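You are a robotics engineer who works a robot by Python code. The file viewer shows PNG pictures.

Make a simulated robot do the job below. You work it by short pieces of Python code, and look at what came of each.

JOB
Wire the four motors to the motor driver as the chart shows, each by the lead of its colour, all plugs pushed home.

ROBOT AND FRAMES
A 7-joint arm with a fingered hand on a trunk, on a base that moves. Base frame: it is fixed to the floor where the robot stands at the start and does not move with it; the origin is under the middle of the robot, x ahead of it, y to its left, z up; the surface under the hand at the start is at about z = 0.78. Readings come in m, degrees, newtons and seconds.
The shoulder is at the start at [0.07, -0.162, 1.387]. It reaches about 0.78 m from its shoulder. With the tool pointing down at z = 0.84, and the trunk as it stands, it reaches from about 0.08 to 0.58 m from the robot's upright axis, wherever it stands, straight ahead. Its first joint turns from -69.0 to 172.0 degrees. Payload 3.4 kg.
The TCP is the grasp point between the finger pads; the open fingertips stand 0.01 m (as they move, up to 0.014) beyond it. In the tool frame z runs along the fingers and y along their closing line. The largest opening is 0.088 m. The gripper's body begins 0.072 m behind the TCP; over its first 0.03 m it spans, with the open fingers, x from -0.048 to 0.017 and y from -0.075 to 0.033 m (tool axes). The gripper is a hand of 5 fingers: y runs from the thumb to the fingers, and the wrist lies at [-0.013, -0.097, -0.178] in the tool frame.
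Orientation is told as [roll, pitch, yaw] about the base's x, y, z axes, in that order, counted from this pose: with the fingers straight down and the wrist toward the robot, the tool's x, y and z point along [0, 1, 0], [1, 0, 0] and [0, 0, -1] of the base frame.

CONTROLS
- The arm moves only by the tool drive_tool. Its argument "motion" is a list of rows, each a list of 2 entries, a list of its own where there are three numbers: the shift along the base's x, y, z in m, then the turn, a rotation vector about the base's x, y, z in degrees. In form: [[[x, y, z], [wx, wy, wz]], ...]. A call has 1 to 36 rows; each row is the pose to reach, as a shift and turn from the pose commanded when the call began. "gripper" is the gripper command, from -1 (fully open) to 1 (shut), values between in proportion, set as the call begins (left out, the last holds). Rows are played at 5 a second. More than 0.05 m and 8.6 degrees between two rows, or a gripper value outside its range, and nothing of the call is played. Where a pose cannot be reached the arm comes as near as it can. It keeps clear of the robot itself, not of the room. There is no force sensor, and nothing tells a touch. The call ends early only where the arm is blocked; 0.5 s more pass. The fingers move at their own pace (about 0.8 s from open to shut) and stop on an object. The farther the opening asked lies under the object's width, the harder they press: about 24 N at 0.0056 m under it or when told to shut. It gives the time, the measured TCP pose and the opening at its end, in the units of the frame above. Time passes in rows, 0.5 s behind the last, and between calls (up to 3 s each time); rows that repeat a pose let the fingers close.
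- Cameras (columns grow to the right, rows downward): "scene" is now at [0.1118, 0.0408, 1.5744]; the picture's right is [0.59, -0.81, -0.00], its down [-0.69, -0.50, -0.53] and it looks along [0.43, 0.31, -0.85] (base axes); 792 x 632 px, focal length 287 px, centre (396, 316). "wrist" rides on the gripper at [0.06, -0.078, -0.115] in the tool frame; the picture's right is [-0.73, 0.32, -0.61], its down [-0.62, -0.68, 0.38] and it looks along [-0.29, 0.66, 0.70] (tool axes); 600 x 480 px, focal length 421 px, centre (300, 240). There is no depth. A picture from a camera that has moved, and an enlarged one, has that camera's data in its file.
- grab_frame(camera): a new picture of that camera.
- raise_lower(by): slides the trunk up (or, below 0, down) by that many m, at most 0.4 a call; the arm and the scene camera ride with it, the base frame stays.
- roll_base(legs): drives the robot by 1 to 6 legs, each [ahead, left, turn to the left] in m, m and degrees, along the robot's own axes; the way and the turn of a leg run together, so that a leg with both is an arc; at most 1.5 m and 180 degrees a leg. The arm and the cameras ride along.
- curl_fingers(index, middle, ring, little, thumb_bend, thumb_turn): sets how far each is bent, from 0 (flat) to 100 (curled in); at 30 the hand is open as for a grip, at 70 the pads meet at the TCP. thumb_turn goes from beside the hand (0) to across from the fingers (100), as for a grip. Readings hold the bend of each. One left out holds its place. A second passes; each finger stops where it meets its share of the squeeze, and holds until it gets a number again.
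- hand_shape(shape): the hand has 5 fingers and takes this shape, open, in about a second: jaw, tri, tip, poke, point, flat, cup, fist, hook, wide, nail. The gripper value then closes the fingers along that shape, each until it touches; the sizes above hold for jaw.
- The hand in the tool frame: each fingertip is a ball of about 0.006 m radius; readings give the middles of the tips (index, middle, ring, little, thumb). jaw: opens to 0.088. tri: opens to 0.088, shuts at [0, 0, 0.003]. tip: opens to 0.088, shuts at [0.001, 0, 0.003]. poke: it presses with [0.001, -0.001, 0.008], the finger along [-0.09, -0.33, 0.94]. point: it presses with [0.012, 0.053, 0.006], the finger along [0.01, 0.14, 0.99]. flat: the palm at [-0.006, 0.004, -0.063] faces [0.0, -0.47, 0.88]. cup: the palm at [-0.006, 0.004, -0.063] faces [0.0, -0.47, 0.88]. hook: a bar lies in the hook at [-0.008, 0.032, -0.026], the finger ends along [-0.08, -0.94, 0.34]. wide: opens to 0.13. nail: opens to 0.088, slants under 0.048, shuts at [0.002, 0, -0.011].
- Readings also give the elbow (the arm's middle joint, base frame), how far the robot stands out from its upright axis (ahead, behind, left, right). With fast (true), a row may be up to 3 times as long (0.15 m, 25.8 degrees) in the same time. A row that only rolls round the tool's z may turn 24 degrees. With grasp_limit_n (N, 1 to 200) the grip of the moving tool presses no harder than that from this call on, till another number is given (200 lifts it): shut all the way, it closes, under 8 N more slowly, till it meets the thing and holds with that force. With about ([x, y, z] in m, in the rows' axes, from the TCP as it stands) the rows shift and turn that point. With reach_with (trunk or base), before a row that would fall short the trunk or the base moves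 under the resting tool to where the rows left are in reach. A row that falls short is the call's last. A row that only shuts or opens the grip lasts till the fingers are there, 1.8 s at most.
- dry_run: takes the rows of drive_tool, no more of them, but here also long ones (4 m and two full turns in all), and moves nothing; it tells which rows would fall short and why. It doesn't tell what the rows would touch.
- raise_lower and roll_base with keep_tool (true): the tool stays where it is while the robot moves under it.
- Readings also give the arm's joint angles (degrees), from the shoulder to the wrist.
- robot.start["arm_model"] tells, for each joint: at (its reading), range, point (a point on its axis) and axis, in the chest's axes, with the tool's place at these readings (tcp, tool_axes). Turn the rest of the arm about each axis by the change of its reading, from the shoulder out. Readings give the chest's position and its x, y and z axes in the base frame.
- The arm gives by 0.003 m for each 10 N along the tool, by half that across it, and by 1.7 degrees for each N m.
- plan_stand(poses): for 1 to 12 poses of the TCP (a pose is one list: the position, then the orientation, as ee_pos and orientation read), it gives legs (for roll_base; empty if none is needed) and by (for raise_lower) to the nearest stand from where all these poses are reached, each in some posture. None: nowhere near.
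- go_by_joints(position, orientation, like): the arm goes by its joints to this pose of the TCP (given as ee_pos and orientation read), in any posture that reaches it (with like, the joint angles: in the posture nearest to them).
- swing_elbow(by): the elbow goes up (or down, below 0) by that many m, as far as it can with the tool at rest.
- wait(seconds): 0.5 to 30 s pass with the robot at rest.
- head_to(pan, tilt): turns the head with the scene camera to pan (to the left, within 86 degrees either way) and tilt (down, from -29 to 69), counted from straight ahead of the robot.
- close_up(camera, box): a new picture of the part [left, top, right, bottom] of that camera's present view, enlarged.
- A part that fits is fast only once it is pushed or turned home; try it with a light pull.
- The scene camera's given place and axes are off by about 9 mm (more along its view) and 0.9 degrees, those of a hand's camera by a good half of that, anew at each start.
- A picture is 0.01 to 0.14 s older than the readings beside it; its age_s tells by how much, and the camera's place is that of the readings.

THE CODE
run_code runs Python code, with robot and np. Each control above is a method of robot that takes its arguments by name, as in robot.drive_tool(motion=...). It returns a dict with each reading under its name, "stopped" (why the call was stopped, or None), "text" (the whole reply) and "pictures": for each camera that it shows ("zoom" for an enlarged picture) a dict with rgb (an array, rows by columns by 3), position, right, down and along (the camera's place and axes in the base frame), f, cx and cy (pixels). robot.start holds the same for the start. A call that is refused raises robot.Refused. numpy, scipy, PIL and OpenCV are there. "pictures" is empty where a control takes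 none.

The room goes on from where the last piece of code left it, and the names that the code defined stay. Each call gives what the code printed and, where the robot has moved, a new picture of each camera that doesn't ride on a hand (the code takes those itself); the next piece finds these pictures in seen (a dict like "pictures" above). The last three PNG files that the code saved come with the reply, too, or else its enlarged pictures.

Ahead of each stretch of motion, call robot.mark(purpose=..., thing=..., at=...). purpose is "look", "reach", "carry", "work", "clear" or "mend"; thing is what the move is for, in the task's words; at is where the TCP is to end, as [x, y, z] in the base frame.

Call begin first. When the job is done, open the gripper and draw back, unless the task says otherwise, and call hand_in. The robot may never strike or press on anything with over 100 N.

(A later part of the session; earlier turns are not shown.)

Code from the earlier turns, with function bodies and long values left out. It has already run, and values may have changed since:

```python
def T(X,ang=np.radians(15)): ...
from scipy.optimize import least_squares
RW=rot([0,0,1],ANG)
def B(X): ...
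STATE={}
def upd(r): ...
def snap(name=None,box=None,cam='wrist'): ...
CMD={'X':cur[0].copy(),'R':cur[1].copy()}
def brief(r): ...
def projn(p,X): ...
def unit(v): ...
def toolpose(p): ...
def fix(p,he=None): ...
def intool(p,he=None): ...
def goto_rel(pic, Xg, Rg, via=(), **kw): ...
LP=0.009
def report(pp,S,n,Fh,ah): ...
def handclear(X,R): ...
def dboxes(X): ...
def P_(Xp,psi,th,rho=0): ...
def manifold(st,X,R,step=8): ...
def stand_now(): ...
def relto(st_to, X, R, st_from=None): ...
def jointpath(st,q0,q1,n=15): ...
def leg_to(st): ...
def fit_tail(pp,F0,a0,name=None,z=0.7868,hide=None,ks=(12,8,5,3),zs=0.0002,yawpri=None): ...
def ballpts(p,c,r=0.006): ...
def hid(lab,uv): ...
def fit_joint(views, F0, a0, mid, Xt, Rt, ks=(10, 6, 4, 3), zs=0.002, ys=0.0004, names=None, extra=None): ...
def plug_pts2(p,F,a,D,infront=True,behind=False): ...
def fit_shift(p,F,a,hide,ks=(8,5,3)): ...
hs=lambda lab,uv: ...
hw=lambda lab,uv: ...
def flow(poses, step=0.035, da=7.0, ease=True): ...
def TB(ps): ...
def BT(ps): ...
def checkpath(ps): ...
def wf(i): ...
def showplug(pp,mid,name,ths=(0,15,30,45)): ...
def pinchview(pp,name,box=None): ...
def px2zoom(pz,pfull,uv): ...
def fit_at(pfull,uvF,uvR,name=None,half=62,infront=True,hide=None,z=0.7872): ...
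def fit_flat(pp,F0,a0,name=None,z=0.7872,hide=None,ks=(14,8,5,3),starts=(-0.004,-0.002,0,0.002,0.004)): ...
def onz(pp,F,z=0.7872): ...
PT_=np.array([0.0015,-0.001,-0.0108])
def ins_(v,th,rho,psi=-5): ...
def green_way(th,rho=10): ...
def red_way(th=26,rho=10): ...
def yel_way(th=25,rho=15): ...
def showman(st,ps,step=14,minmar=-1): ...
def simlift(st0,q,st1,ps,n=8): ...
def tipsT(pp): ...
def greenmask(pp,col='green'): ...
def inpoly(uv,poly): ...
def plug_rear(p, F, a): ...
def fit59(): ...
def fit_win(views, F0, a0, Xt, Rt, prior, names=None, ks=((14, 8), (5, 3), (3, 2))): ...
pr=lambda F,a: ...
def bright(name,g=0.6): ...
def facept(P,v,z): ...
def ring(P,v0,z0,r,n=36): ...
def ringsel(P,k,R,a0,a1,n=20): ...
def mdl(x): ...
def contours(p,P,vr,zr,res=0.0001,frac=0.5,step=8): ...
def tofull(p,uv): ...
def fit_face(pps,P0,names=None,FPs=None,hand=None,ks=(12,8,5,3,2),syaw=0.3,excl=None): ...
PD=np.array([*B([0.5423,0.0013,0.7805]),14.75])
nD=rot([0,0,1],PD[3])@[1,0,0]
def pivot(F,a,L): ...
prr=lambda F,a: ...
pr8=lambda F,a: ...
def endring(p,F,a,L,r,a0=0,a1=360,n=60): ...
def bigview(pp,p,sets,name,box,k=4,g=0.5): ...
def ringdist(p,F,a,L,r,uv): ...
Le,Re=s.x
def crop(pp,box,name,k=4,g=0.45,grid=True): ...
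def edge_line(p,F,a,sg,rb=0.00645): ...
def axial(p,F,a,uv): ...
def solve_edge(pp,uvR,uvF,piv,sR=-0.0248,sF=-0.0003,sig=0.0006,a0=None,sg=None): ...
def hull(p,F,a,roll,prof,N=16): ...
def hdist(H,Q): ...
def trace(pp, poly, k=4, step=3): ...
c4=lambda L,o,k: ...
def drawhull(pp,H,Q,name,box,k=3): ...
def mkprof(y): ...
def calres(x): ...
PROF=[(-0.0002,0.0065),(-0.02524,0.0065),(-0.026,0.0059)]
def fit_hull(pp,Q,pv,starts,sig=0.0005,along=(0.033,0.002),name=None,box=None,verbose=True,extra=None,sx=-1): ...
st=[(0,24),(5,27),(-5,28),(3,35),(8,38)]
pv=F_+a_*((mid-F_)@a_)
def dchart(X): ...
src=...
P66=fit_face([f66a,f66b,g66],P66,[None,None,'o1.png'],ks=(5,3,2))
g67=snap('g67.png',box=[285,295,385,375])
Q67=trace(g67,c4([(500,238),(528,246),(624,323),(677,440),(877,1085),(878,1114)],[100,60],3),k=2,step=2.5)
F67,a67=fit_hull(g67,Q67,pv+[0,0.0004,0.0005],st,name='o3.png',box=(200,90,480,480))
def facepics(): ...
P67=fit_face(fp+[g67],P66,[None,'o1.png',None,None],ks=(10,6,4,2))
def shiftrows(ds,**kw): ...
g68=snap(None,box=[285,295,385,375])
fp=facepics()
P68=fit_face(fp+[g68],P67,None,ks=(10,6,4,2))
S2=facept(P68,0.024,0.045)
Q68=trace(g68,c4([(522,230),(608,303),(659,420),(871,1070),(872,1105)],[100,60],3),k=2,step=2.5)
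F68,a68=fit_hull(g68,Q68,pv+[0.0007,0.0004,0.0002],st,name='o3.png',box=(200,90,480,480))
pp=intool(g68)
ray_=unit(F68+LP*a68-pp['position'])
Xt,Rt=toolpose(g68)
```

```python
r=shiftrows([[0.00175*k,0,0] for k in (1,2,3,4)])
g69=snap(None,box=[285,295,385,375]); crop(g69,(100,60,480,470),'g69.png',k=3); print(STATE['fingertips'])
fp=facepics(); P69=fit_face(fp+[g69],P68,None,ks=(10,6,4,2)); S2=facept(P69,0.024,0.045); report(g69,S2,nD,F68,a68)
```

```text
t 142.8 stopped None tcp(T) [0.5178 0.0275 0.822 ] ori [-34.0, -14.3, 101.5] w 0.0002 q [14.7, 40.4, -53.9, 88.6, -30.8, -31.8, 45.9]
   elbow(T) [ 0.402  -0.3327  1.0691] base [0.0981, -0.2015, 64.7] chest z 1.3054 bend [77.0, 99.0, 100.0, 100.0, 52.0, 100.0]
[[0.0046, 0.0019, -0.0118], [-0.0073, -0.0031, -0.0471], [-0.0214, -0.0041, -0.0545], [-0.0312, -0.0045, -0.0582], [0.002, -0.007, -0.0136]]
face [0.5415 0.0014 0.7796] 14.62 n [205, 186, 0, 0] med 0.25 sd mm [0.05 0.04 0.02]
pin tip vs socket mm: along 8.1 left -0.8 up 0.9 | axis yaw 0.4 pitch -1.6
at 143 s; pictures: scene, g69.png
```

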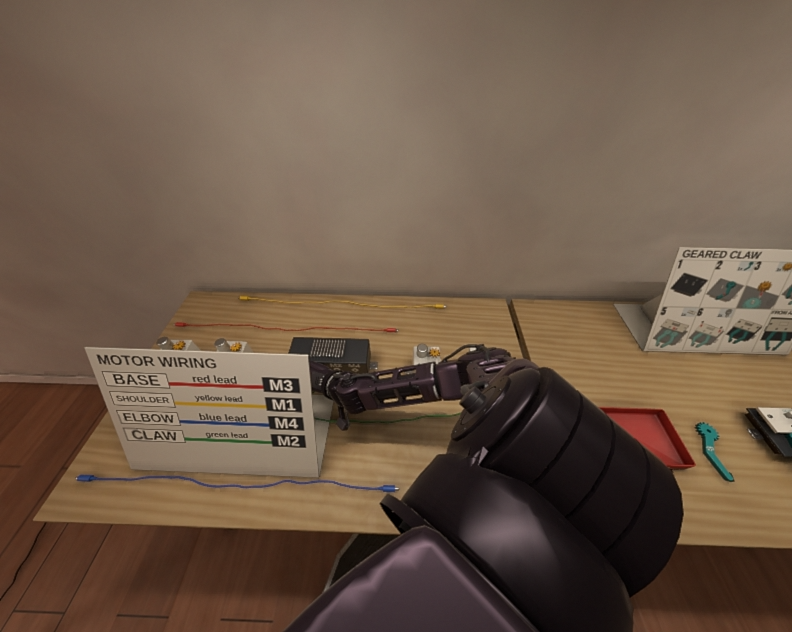

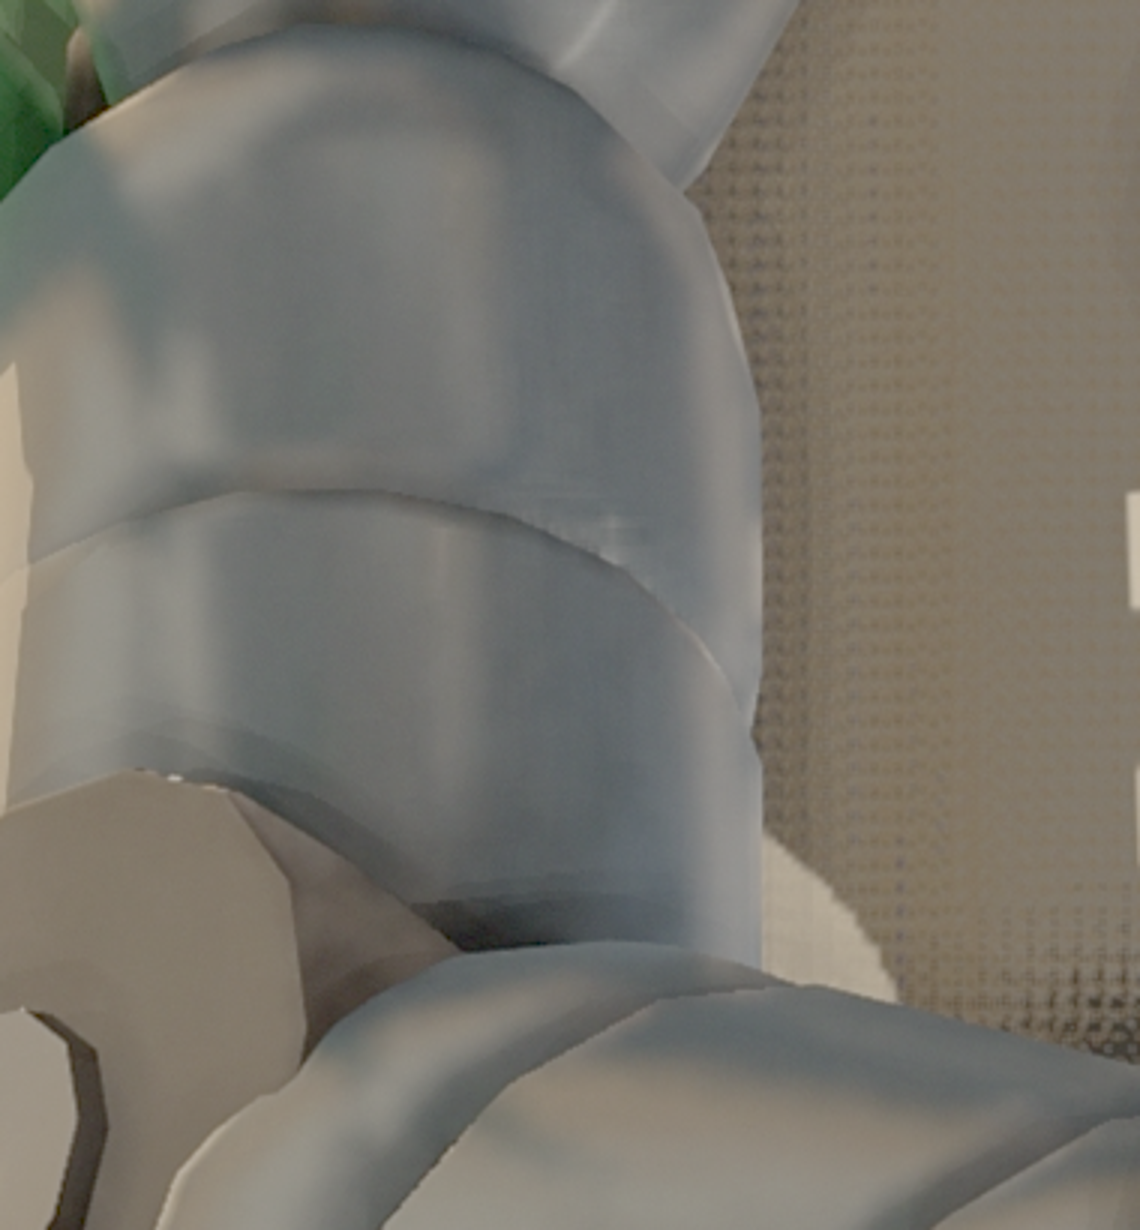

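```python
w69=snap('w69.png'); bright('w69.png',0.7); g69b=snap('g69b.png',box=[220,260,380,420]); bright('g69b.png',0.5)
```

```text
at 143 s; pictures: w69.png, g69b.png
```

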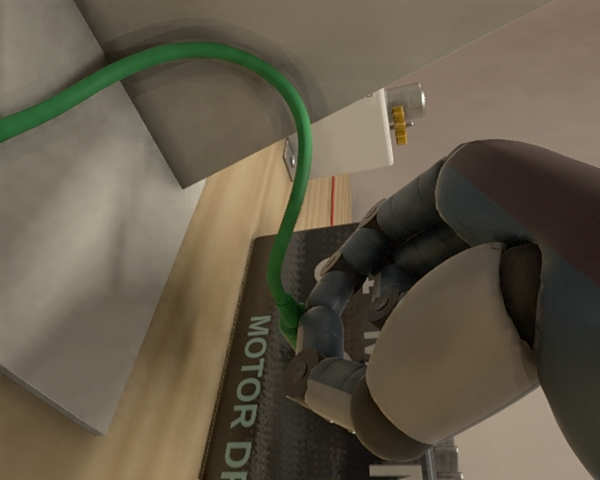

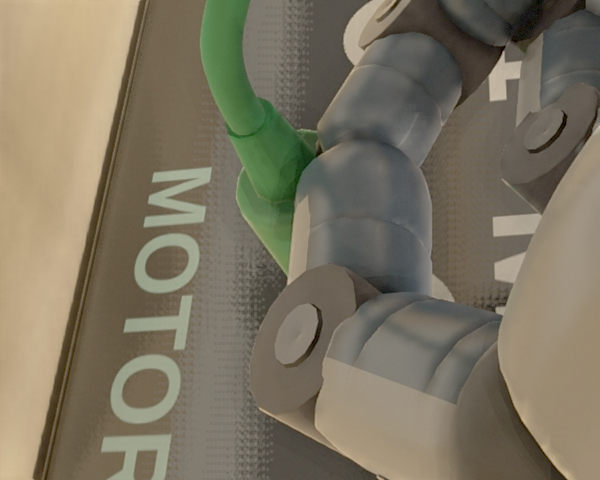

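```python
g69c=snap(None,box=[250,285,350,365]); crop(g69c,(100,0,420,440),'o1.png',k=3,g=0.5)
s69=snap('s69.png',box=[300,345,360,393],cam='scene'); bright('s69.png',0.6)
```

```text
at 143 s; pictures: o1.png, s69.png
```

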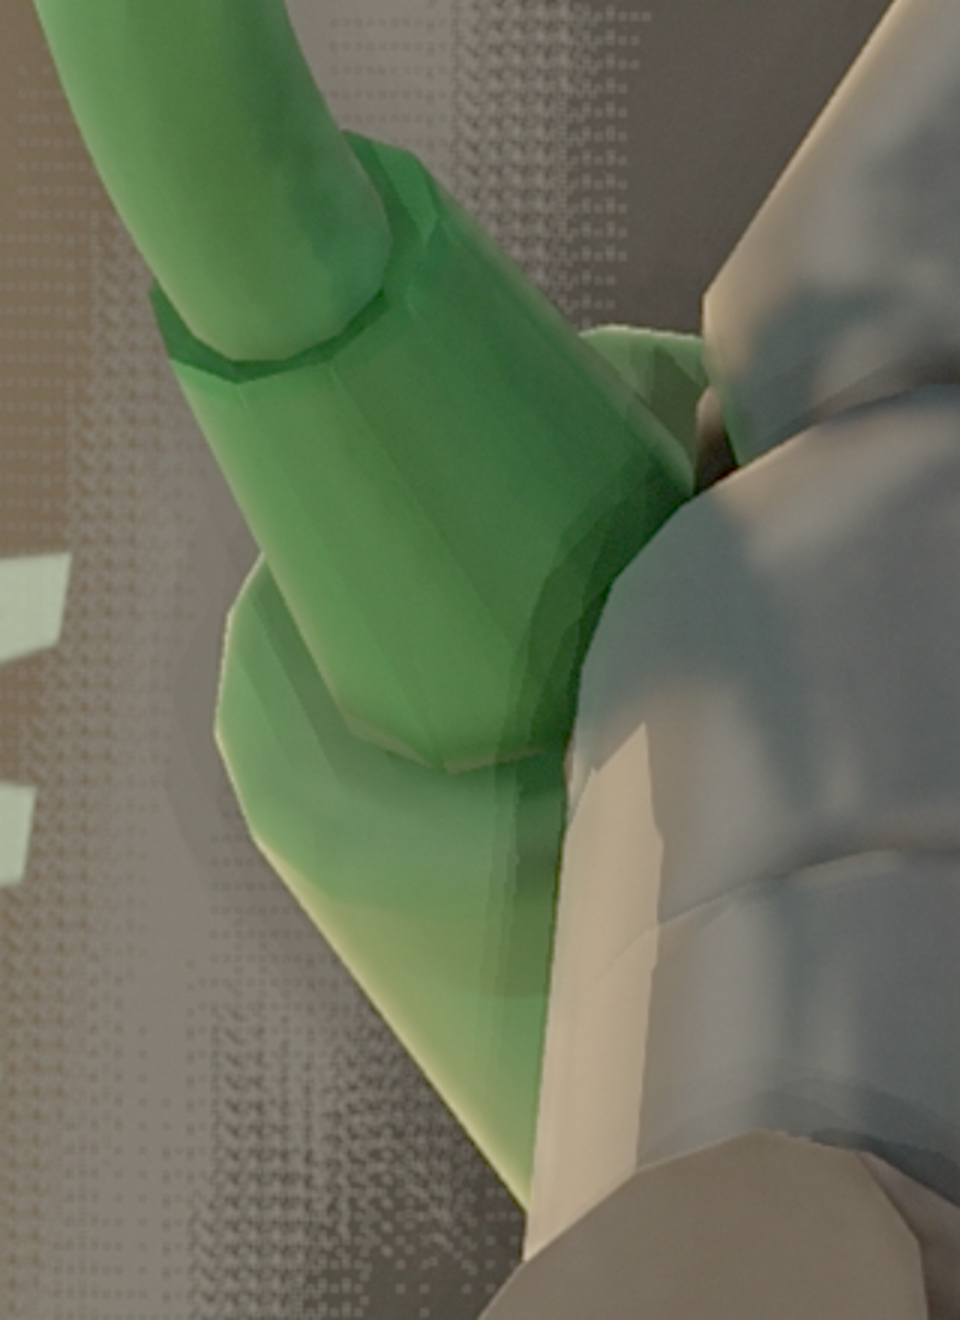

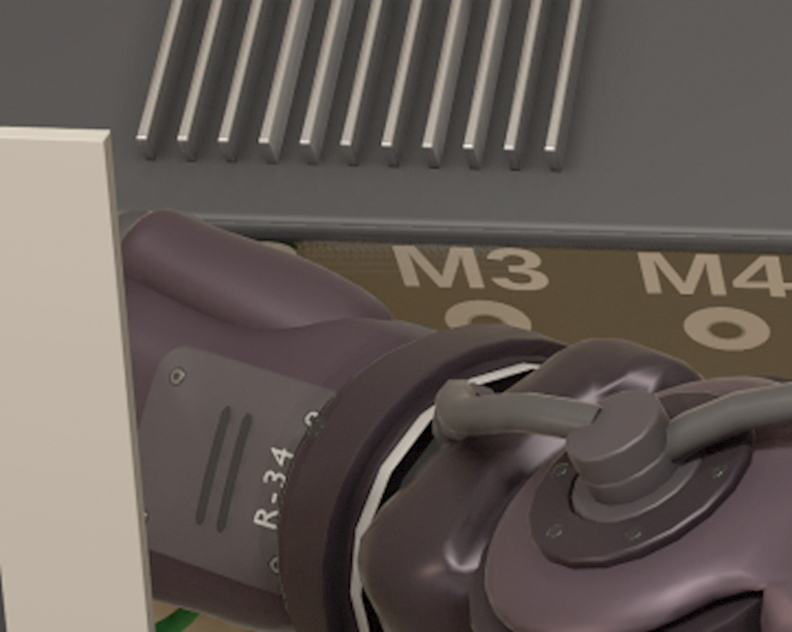

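```python
Q69=np.vstack([trace(g69c,c4([(258,562),(229,612),(217,738),(253,838),(520,1200)],[100,0],3),k=2,step=2.5),trace(g69c,c4([(590,330),(610,324),(695,337)],[100,0],3),k=2,step=2.5)])
E69=c4([(345,130),(415,153),(438,218),(385,292),(325,365),(238,382),(168,355),(150,290)],[100,0],3)
def fit_sock(pp,Q,S,n,E=None,name=None,box=None,tipsig=0.0005,starts=((0,10),(0,0),(-5,15)),d0=0.003):
    p=fix(pp); l_=np.cross([0,0,1],n); out=[]
    def mk(x): 
        a=unit(n+x[3]*l_+x[4]*np.array([0,0,1.])); return S+x[0]*n+x[1]*l_+x[2]*np.array([0,0,1.])-LP*a,a
    def res(x):
        F,a=mk(x); e=hdist(hull(p,F,a,x[5],PROF),Q); c_=F+a*((S-F)@n/(a@n))-S
        return np.r_[np.sign(e)*np.sqrt(np.log1p((e/0.6)**2))*0.6,c_/tipsig*0.5,(ringdist(p,F,a,Le,Re,E)*0.15 if E is not None else [])]
    for yw,pt in starts:
        for r1 in np.radians([0,7.5,15]):
            s=least_squares(res,[d0,0,0,np.tan(np.radians(yw)),np.tan(np.radians(pt)),r1],x_scale=[1e-3]*3+[0.02,0.02,0.05],diff_step=1e-4 if False else None); out.append((s.cost,s.x))
    out.sort(key=lambda o:o[0])
    for c_,x in out[:3]: print('cost %.2f'%c_,'tip depth/left/up mm',(x[:3]*1000).round(1),'yaw/pitch',np.degrees(np.arctan(x[3:5])).round(1))
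    x=out[0][1]; F,a=mk(x)
    if name: drawhull(pp,hull(p,F,a,x[5],PROF),np.vstack([Q,projn(p,endring(p,F,a,Le,Re)[0])]),name,box)
    return F,a
Fw,aw=fit_sock(g69c,Q69,S2,nD,None,'o1.png',(100,0,420,440))
Fw,aw=fit_sock(g69c,Q69,S2,nD,E69,'o2.png',(100,0,420,440))
print('boot point',T(Fw-0.0315*aw),'tips',tipsT(g69c),'socket',T(S2))
```

```text
cost 2.30 tip depth/left/up mm [ 2.3  0.2 -0.3] yaw/pitch [-1.3  6.8]
cost 2.30 tip depth/left/up mm [ 2.3  0.2 -0.3] yaw/pitch [-1.3  6.8]
cost 2.30 tip depth/left/up mm [ 2.3  0.2 -0.3] yaw/pitch [-1.3  6.8]
cost 8.30 tip depth/left/up mm [ 2.3  1.9 -1.5] yaw/pitch [2.1 4.5]
cost 8.30 tip depth/left/up mm [ 2.3  1.9 -1.5] yaw/pitch [2.1 4.5]
cost 8.30 tip depth/left/up mm [ 2.3  1.9 -1.5] yaw/pitch [2.1 4.5]
boot point [0.5037 0.026  0.82  ] tips (array([0.5073, 0.0295, 0.8301]), array([0.5078, 0.0201, 0.8308])) socket [0.5417 0.0254 0.8246]
at 143 s; pictures: o1.png, o2.png
```

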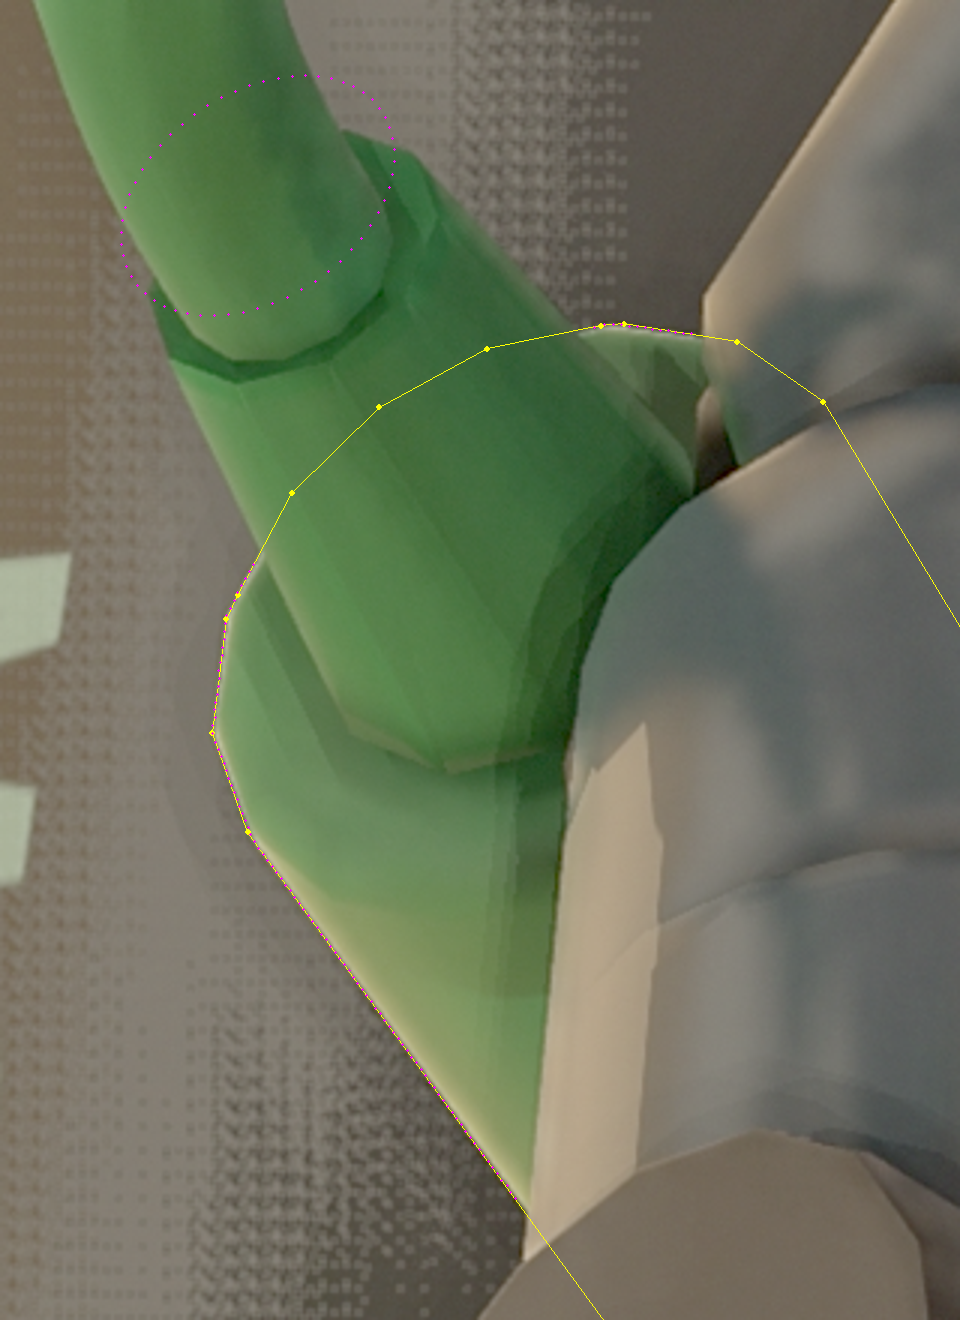

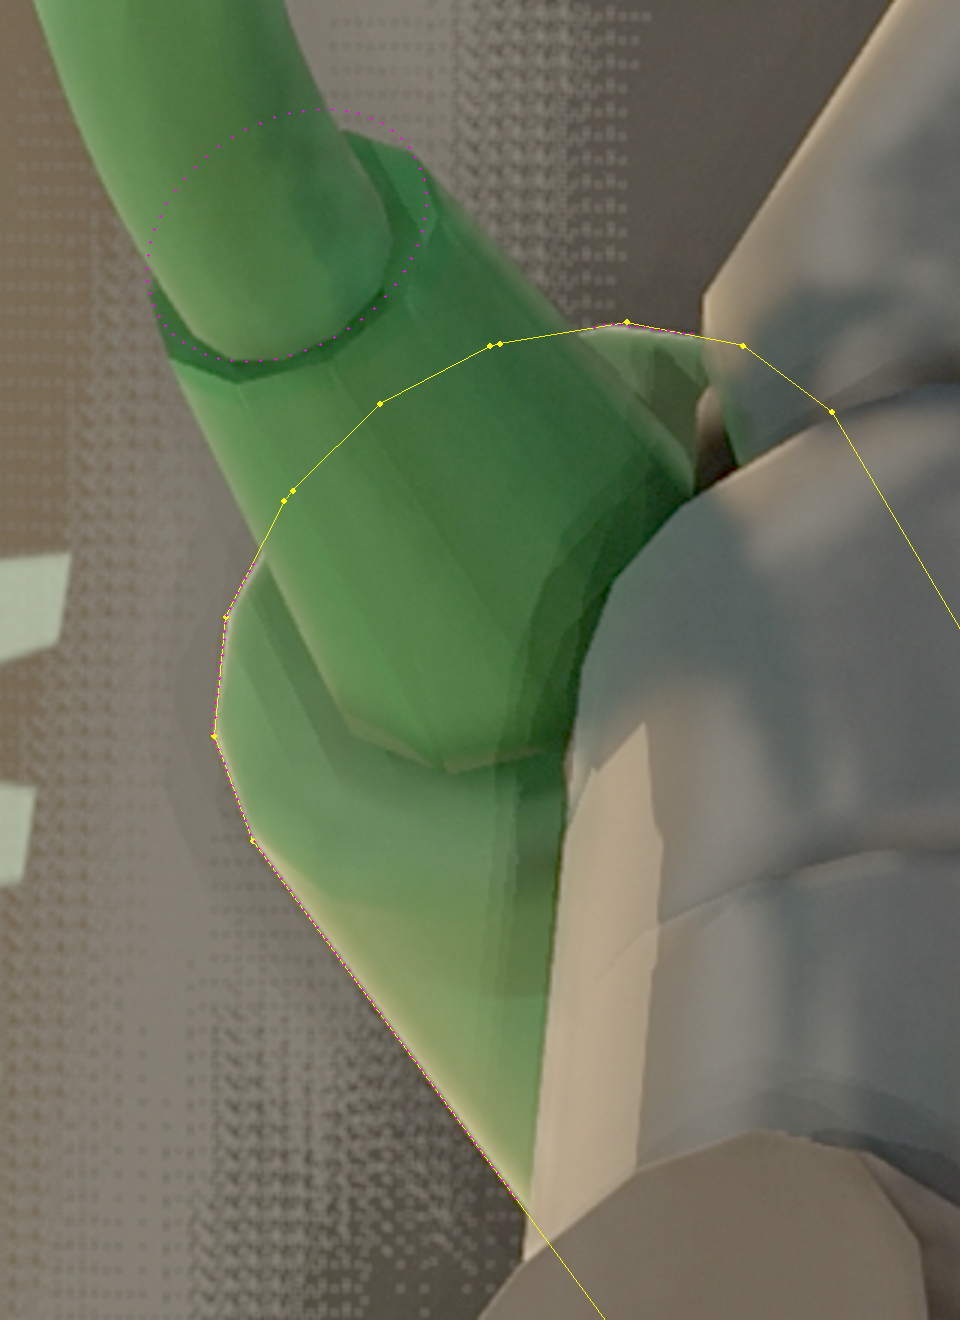

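```python
Xb=np.array([0.5030,0.0255,0.8180])
Pn=P_(Xb,-1,24,10); print(Pn[0],handclear(*Pn))
robot.mark(purpose='mend',thing='green lead, right plug (regrip at M2)',at=[float(x) for x in B(Pn[0])])
Xt,Rt=toolpose(g69c); cur=(T(Xt),RW.T@Rt); Xc=cur[0]+cur[1]@PT_
via=[(Xt+B([-0.001,0,0.0005]),Rt),(Xt+B([-0.002,0,0.0005]),Rt)]+TB([P_(Xc+[-0.004,0,-0.002],-2.5,30,12.5),P_(Xb+[0,0,0.004],-1.5,26,11)])
r=goto_rel(g69c,B(Pn[0]),RW@Pn[1],via=via,dl=0.01,da=5,gripper=1-2*0.024/0.088)
w70=snap('w70.png'); g70=snap('g70.png',box=[265,265,405,377]); bright('g70.png',0.55); print(STATE['fingertips'],tipsT(g70))
```

```text
[0.5088 0.028  0.8091] {'cam': 45, 'bar': 67, 'little': 12, 'palm': 20, 'fing': 22}
t 144.3 stopped None tcp(T) [0.5104 0.0274 0.8078] ori [-24.2, -10.4, 103.9] w 0.0244 q [22.6, 44.1, -63.0, 86.1, -12.0, -25.0, 40.6]
   elbow(T) [ 0.427  -0.3218  1.09  ] base [0.0981, -0.2015, 64.7] chest z 1.306 bend [70.0, 93.0, 95.0, 96.0, 50.0, 100.0]
[[0.0016, 0.0185, -0.0098], [-0.0071, -0.003, -0.0388], [-0.0219, -0.0059, -0.0471], [-0.0311, -0.0071, -0.0526], [0.0019, -0.0192, -0.0121]] (array([0.505 , 0.0451, 0.8194]), array([0.503 , 0.0077, 0.8146]))
at 144 s; pictures: scene, w70.png, g70.png
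```

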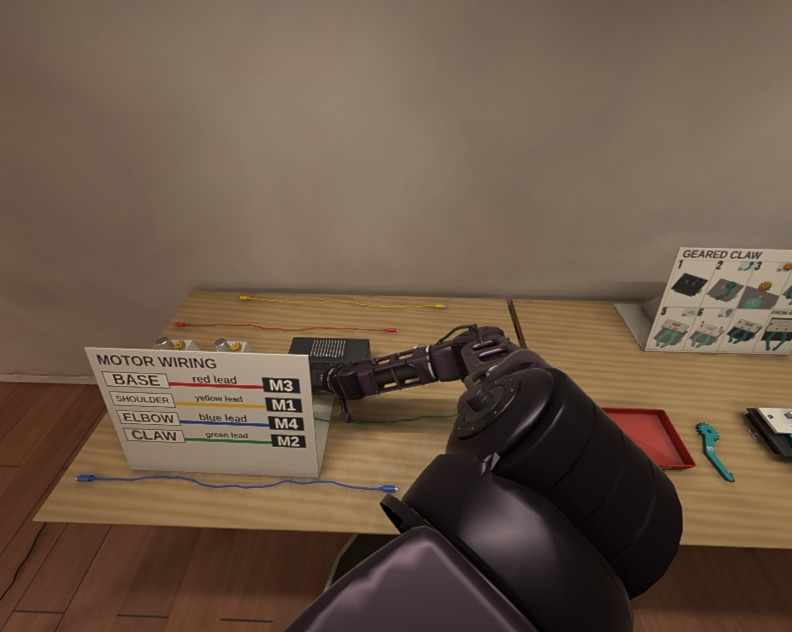

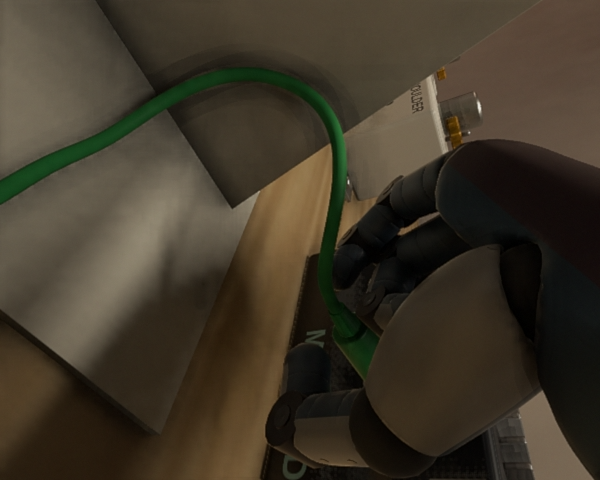

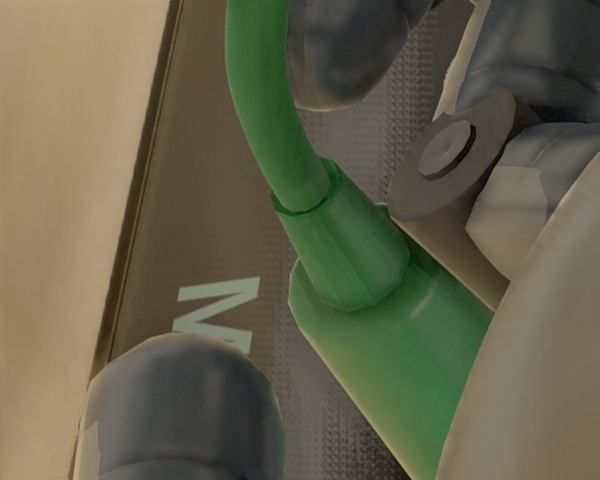

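```python
HP_OPEN=[(322,285),(330,245),(385,185),(398,170),(440,152),(462,134),(600,150),(600,480),(530,400),(440,470),(400,480),(345,476),(300,472),(262,440),(262,410),(278,390),(280,350),(300,335),(325,340),(335,385),(362,385),(360,310)]
fp=[snap(None,box=[265,290,365,370]),snap(None,box=[240,400,340,480])]
P70=fit_face(fp,P69,['o1.png','o2.png'],hand=HP_OPEN,ks=(12,8,5,3,2)); S2=facept(P70,0.024,0.045)
Q70=trace(g70,[(298,259),(290,275),(288,302),(298,326),(408,474)],k=3,step=2.5)
Fw,aw=fit_sock(g70,Q70,S2,nD,None,'o3.png',(250,130,530,480),starts=((0,0),(0,5),(3,-3)))
print('boot point',T(Fw-0.0315*aw),'tips',tipsT(g70),'socket',T(S2))
```

```text
face [0.5419 0.0008 0.7799] 14.7 n [32, 24] med 0.18 sd mm [0.09 0.07 0.06]
cost 1.15 tip depth/left/up mm [ 0.5 -0.1 -0.2] yaw/pitch [2.9 1.5]
cost 1.15 tip depth/left/up mm [ 0.5 -0.1 -0.2] yaw/pitch [2.9 1.5]
cost 1.15 tip depth/left/up mm [ 0.5 -0.1 -0.2] yaw/pitch [2.9 1.5]
boot point [0.5021 0.0227 0.8237] tips (array([0.505 , 0.0451, 0.8194]), array([0.503 , 0.0077, 0.8146])) socket [0.542  0.0248 0.8249]
at 144 s; pictures: o1.png, o2.png, o3.png
```

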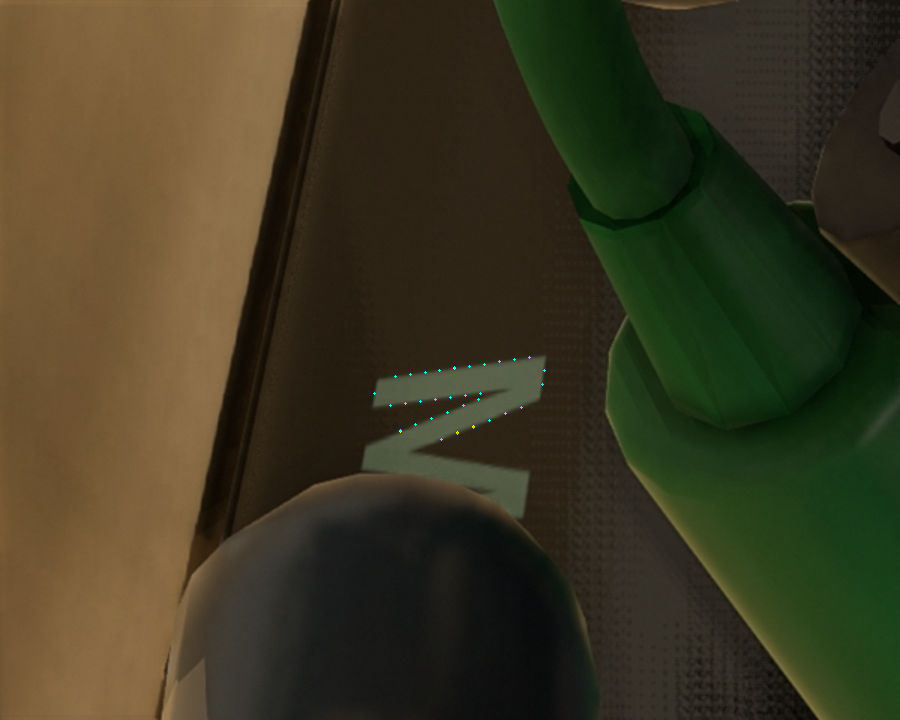

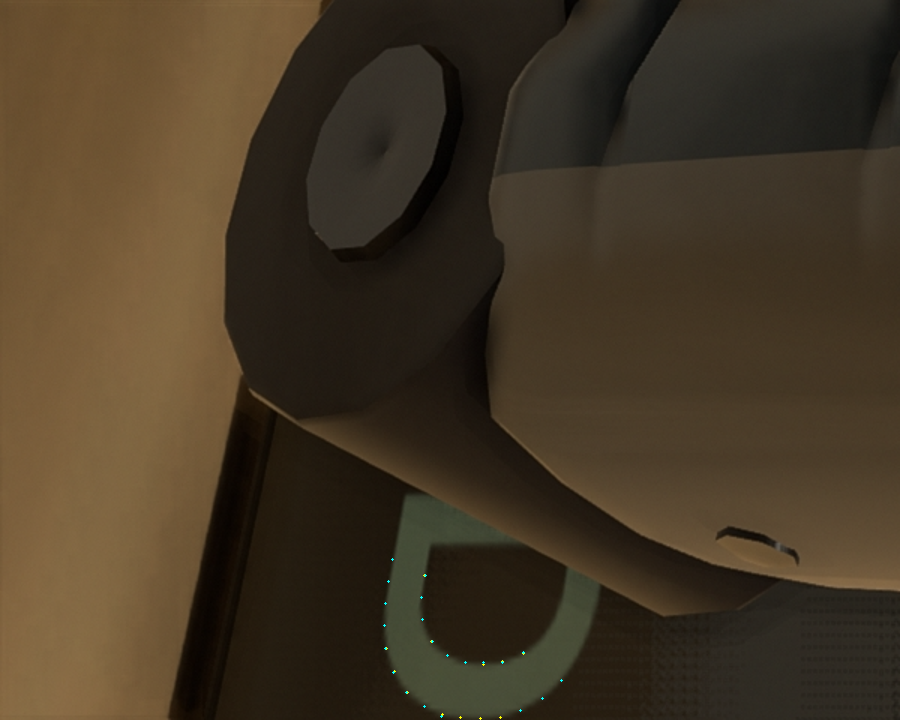

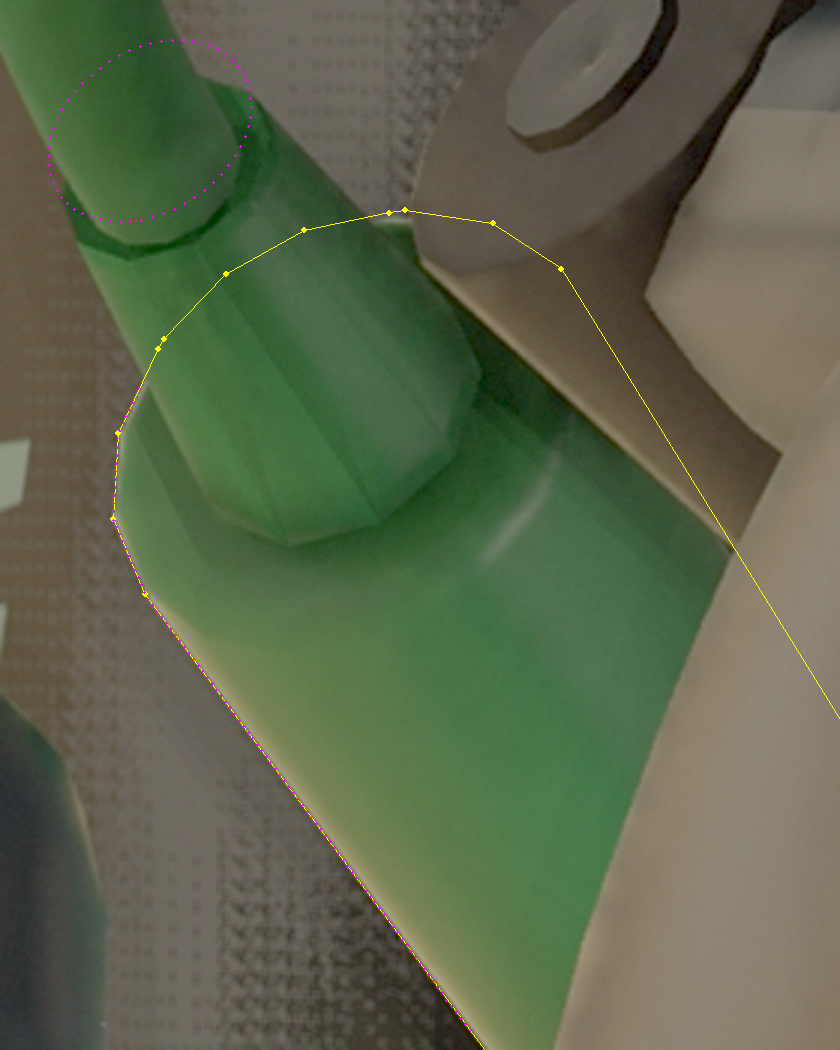

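```python
Q70=np.vstack([Q70,trace(g70,[(377,204.5),(386,204)],k=2,step=2)])
Fw,aw=fit_sock(g70,Q70,S2,nD,None,None,(250,130,530,480),starts=((0,0),(0,5),(3,-3)))
bpnt=T(Fw-0.0322*aw); ti,tt=tipsT(g70); d=bpnt+[0,0.001,-0.003]-0.5*(ti+tt); print(bpnt,d)
r=shiftrows([d*0.5,d])
g71=snap('g71.png',box=[265,265,405,377]); bright('g71.png',0.55); print(tipsT(g71))
```

```text
cost 3.94 tip depth/left/up mm [ 1.1  0.1 -0.3] yaw/pitch [2.6 1.7]
cost 3.94 tip depth/left/up mm [ 1.1  0.1 -0.3] yaw/pitch [2.6 1.7]
cost 3.94 tip depth/left/up mm [ 1.1  0.1 -0.3] yaw/pitch [2.6 1.7]
[0.502  0.0232 0.8233] [-0.002  -0.0022  0.0033]
t 144.8 stopped None tcp(T) [0.5083 0.0272 0.8112] ori [-24.3, -10.4, 103.9] w 0.0244 q [22.4, 44.8, -63.0, 87.5, -11.8, -25.8, 40.6]
   elbow(T) [ 0.4281 -0.325   1.0905] base [0.0981, -0.2015, 64.7] chest z 1.306 bend [70.0, 93.0, 95.0, 96.0, 50.0, 100.0]
(array([0.5025, 0.0442, 0.8231]), array([0.5006, 0.0068, 0.8183]))
at 145 s; pictures: scene, g71.png
```

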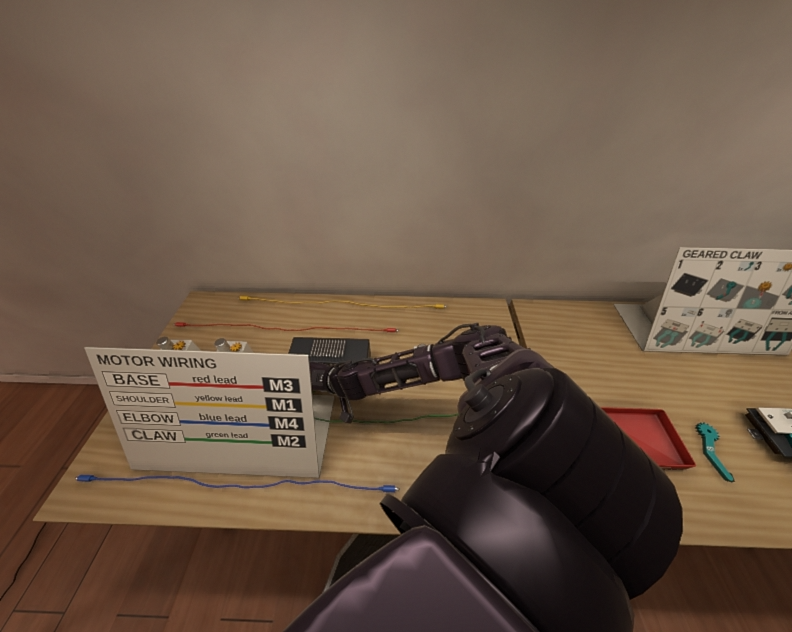

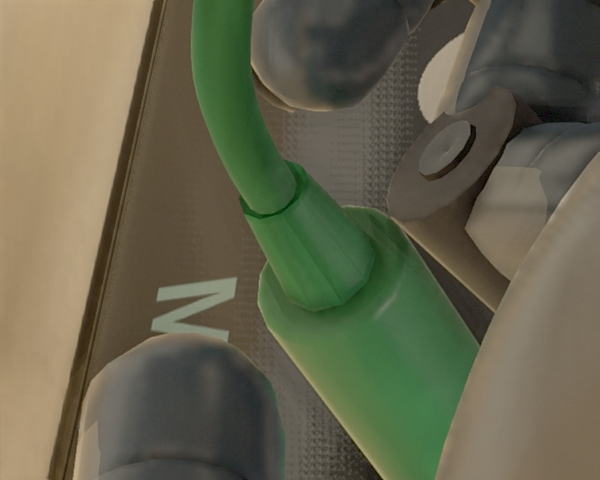

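```python
fp=[snap(None,box=[265,290,365,370]),snap(None,box=[240,400,340,480])]
P71=fit_face(fp,P70,None,hand=HP_OPEN,ks=(8,5,3,2)); S2=facept(P71,0.024,0.045)
Q71=np.vstack([trace(g71,[(267,262),(260,277),(258,304),(267,327),(380,474)],k=3,step=2.5),trace(g71,[(345,206),(375,209),(398,222),(412,243),(474,340)],k=3,step=2.5)])
Fw,aw=fit_sock(g71,Q71,S2,nD,None,'o3.png',(230,130,510,480),starts=((0,0),(0,5),(3,-3)),tipsig=0.001)
r=upd(robot.drive_tool(motion=[[[0,0,0],[0,0,0]]]*4,gripper=1,grasp_limit_n=6)); brief(r)
g72=snap(None,box=[285,295,385,375]); crop(g72,(100,0,500,470),'g72.png',k=2); print(STATE['fingertips'],tipsT(g72))
```

```text
face [ 0.5413 -0.0002  0.7802] 15.03 n [17, 26] med 0.5 sd mm [0.13 0.11 0.09]
cost 16.28 tip depth/left/up mm [2.4 1.3 0.3] yaw/pitch [-0.5  4.1]
cost 16.28 tip depth/left/up mm [2.4 1.2 0.3] yaw/pitch [-0.5  4.1]
cost 16.28 tip depth/left/up mm [2.4 1.2 0.3] yaw/pitch [-0.6  4.2]
t 147.3 stopped None tcp(T) [0.5081 0.0268 0.8117] ori [-24.3, -10.4, 103.9] w 0.0 q [22.3, 44.9, -63.0, 87.7, -11.8, -25.8, 40.6]
   elbow(T) [ 0.4303 -0.3253  1.0915] base [0.0981, -0.2015, 64.7] chest z 1.306 bend [76.0, 96.0, 98.0, 99.0, 54.0, 100.0]
[[0.0034, 0.0019, -0.0112], [-0.0071, -0.003, -0.0428], [-0.0213, -0.0062, -0.0504], [-0.0301, -0.0071, -0.0559], [0.0017, -0.0063, -0.0106]] (array([0.4998, 0.0275, 0.8212]), array([0.5014, 0.0194, 0.8199]))
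at 147 s; pictures: scene, o3.png, g72.png
```

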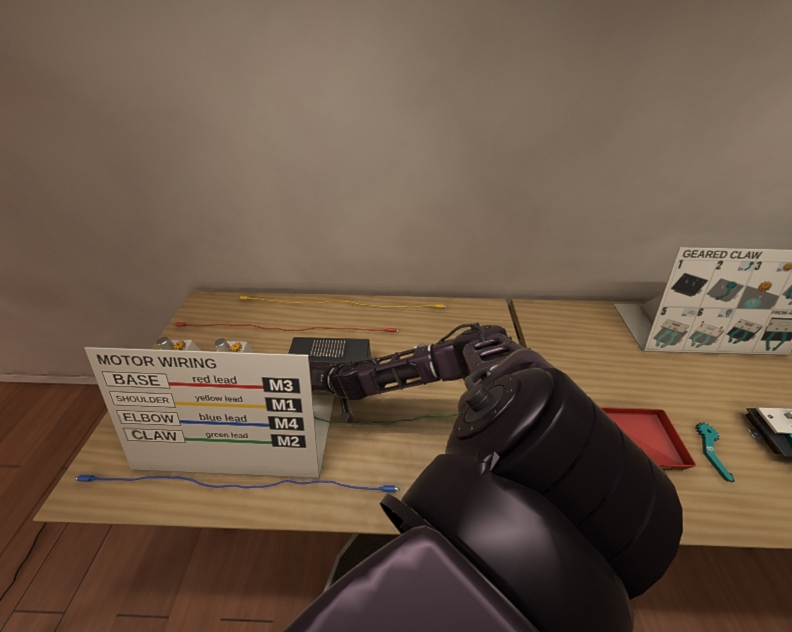

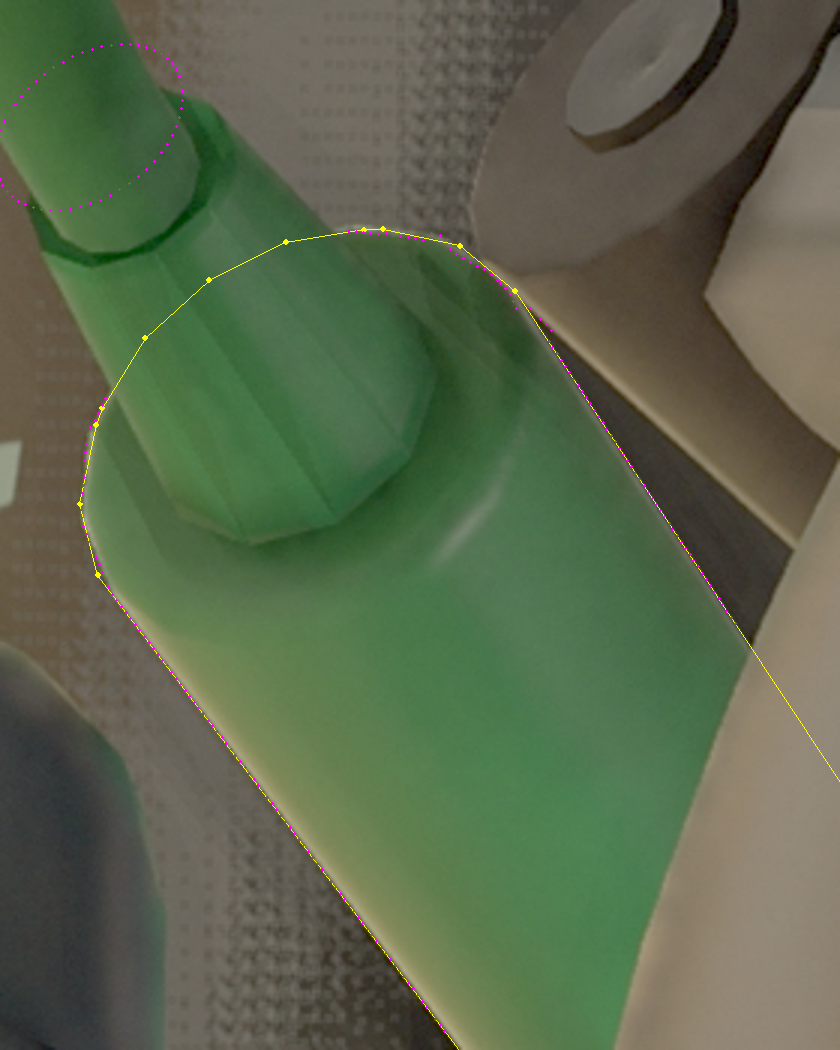

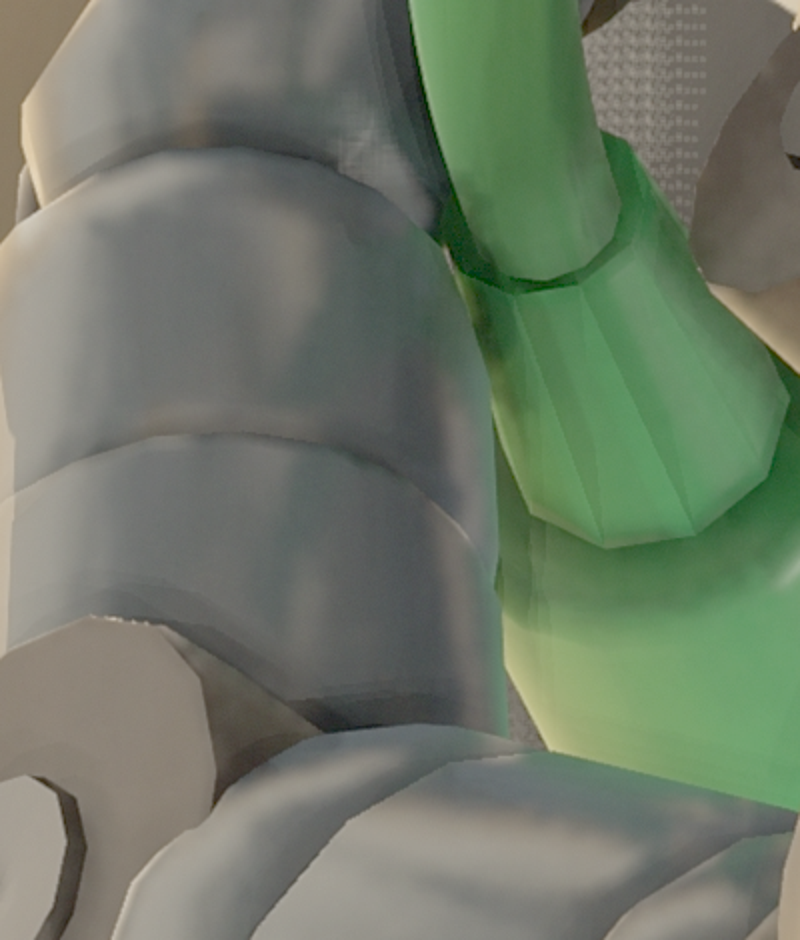

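```python
g72b=snap(None,box=[305,290,405,370]); crop(g72b,(80,60,440,480),'o1.png',k=2)
fp=facepics(); P72=fit_face(fp,P70,[None,'o2.png',None],ks=(12,8,5,3,2)); S2=facept(P72,0.024,0.045)
```

```text
face [ 0.5414 -0.0002  0.7802] 14.87 n [0, 95, 0] med 0.86 sd mm [0.23 0.18 0.15]
at 147 s; pictures: o1.png, o2.png
```

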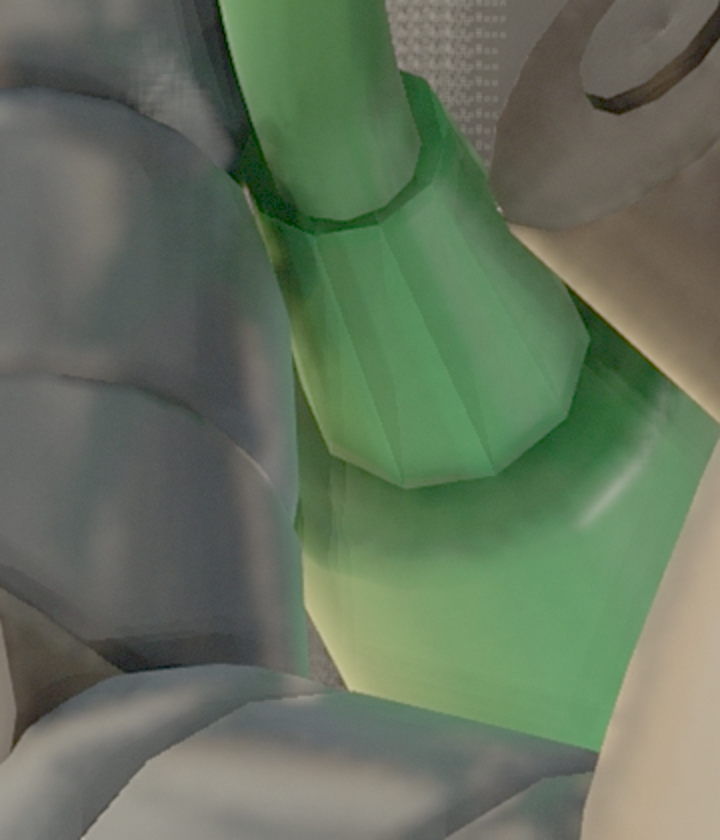

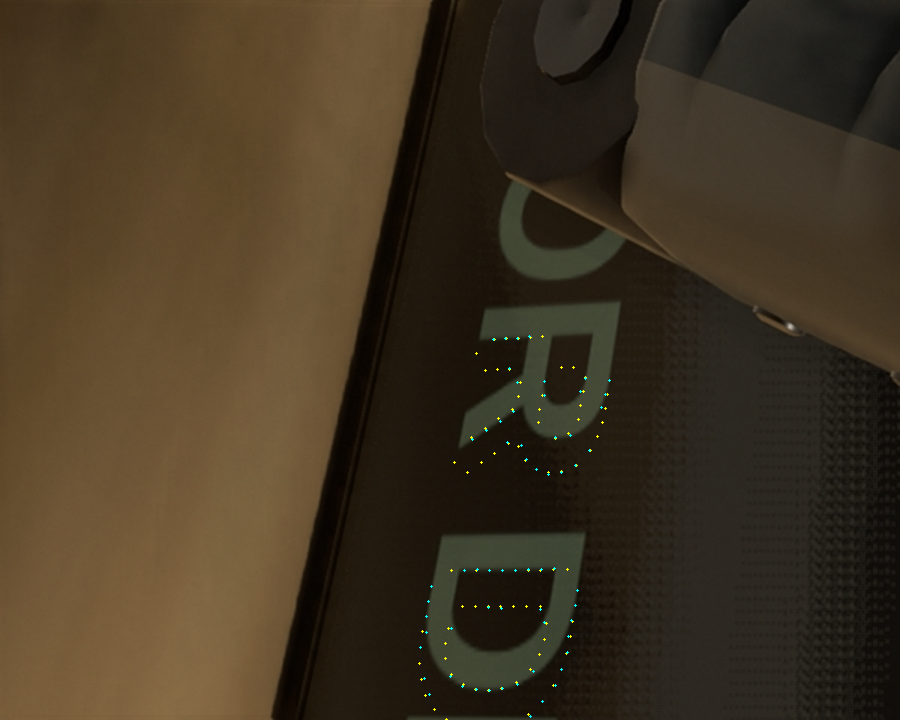

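```python
import io,contextlib
src=src.replace("    return x\n","    fit_face.score=np.mean(np.minimum(abs(s.fun),2))+2*(1-sum(o[2].sum() for o in obs)/max(1,sum(m.sum() for m in ms)))\n    return x\n"); exec(src)
def face(pps,P0,names=None,**kw):
    out=[]
    for dv in (-0.002,0,0.002):
        for dz in (-0.0012,0.0012):
            with contextlib.redirect_stdout(io.StringIO()):
                try: x=fit_face(pps,np.array(P0)+[*B([0,dv,dz]),0],ks=(12,7,4),**kw); out.append((fit_face.score,x))
                except Exception as e: pass
    out.sort(key=lambda o:o[0]); return fit_face(pps,out[0][1],names,ks=(4,3,2),**kw)
P72=face(fp,PD,[None,'o2.png',None]); S2=facept(P72,0.024,0.045)
# boot base polygon gives the centre of the rear face
cb=c4([(330,450),(405,487),(495,474),(568,417),(590,345),(572,293)],[80,60],2)
def rear_centre(pp,cb,S,n,depth,r=0.00425):
    p=fix(pp); l_=np.cross([0,0,1],n)
    def mk(x):
        a=unit(n+x[0]*l_+x[1]*np.array([0,0,1.])); return S+(depth-LP)*a,a
    s=least_squares(lambda x:ringdist(p,*mk(x),0.026,r,cb),[0,-0.1],diff_step=None,x_scale=0.02,jac=lambda x:np.stack([(ringdist(p,*mk(x+d),0.026,r,cb)-ringdist(p,*mk(x-d),0.026,r,cb))/0.008 for d in np.eye(2)*0.004],1))
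    F,a=mk(s.x); print('depth',depth*1000,'yaw/pitch',np.degrees(np.arctan(s.x)).round(1),'rear',T(F-0.026*a),'res',s.fun.round(1)); return F,a
for d_ in (0.001,0.0025): rear_centre(g72b,cb,S2,nD,d_)
print(tipsT(g72b),T(S2))
```

```text
face [0.5414 0.0018 0.7802] 14.82 n [0, 91, 0] med 0.41 sd mm [0.18 0.14 0.12]
depth 1.0 yaw/pitch [ 4.6 -5.6] rear [0.5078 0.0232 0.8285] res [-5.  -0.8  1.4  2.4 -0.6 -5.8]
depth 2.5 yaw/pitch [ 3.1 -5. ] rear [0.5092 0.0242 0.828 ] res [-4.6 -0.8  1.2  2.  -0.8 -5.1]
(array([0.4998, 0.0275, 0.8212]), array([0.5014, 0.0194, 0.8199])) [0.5415 0.0258 0.8252]
at 147 s; pictures: o2.png
```

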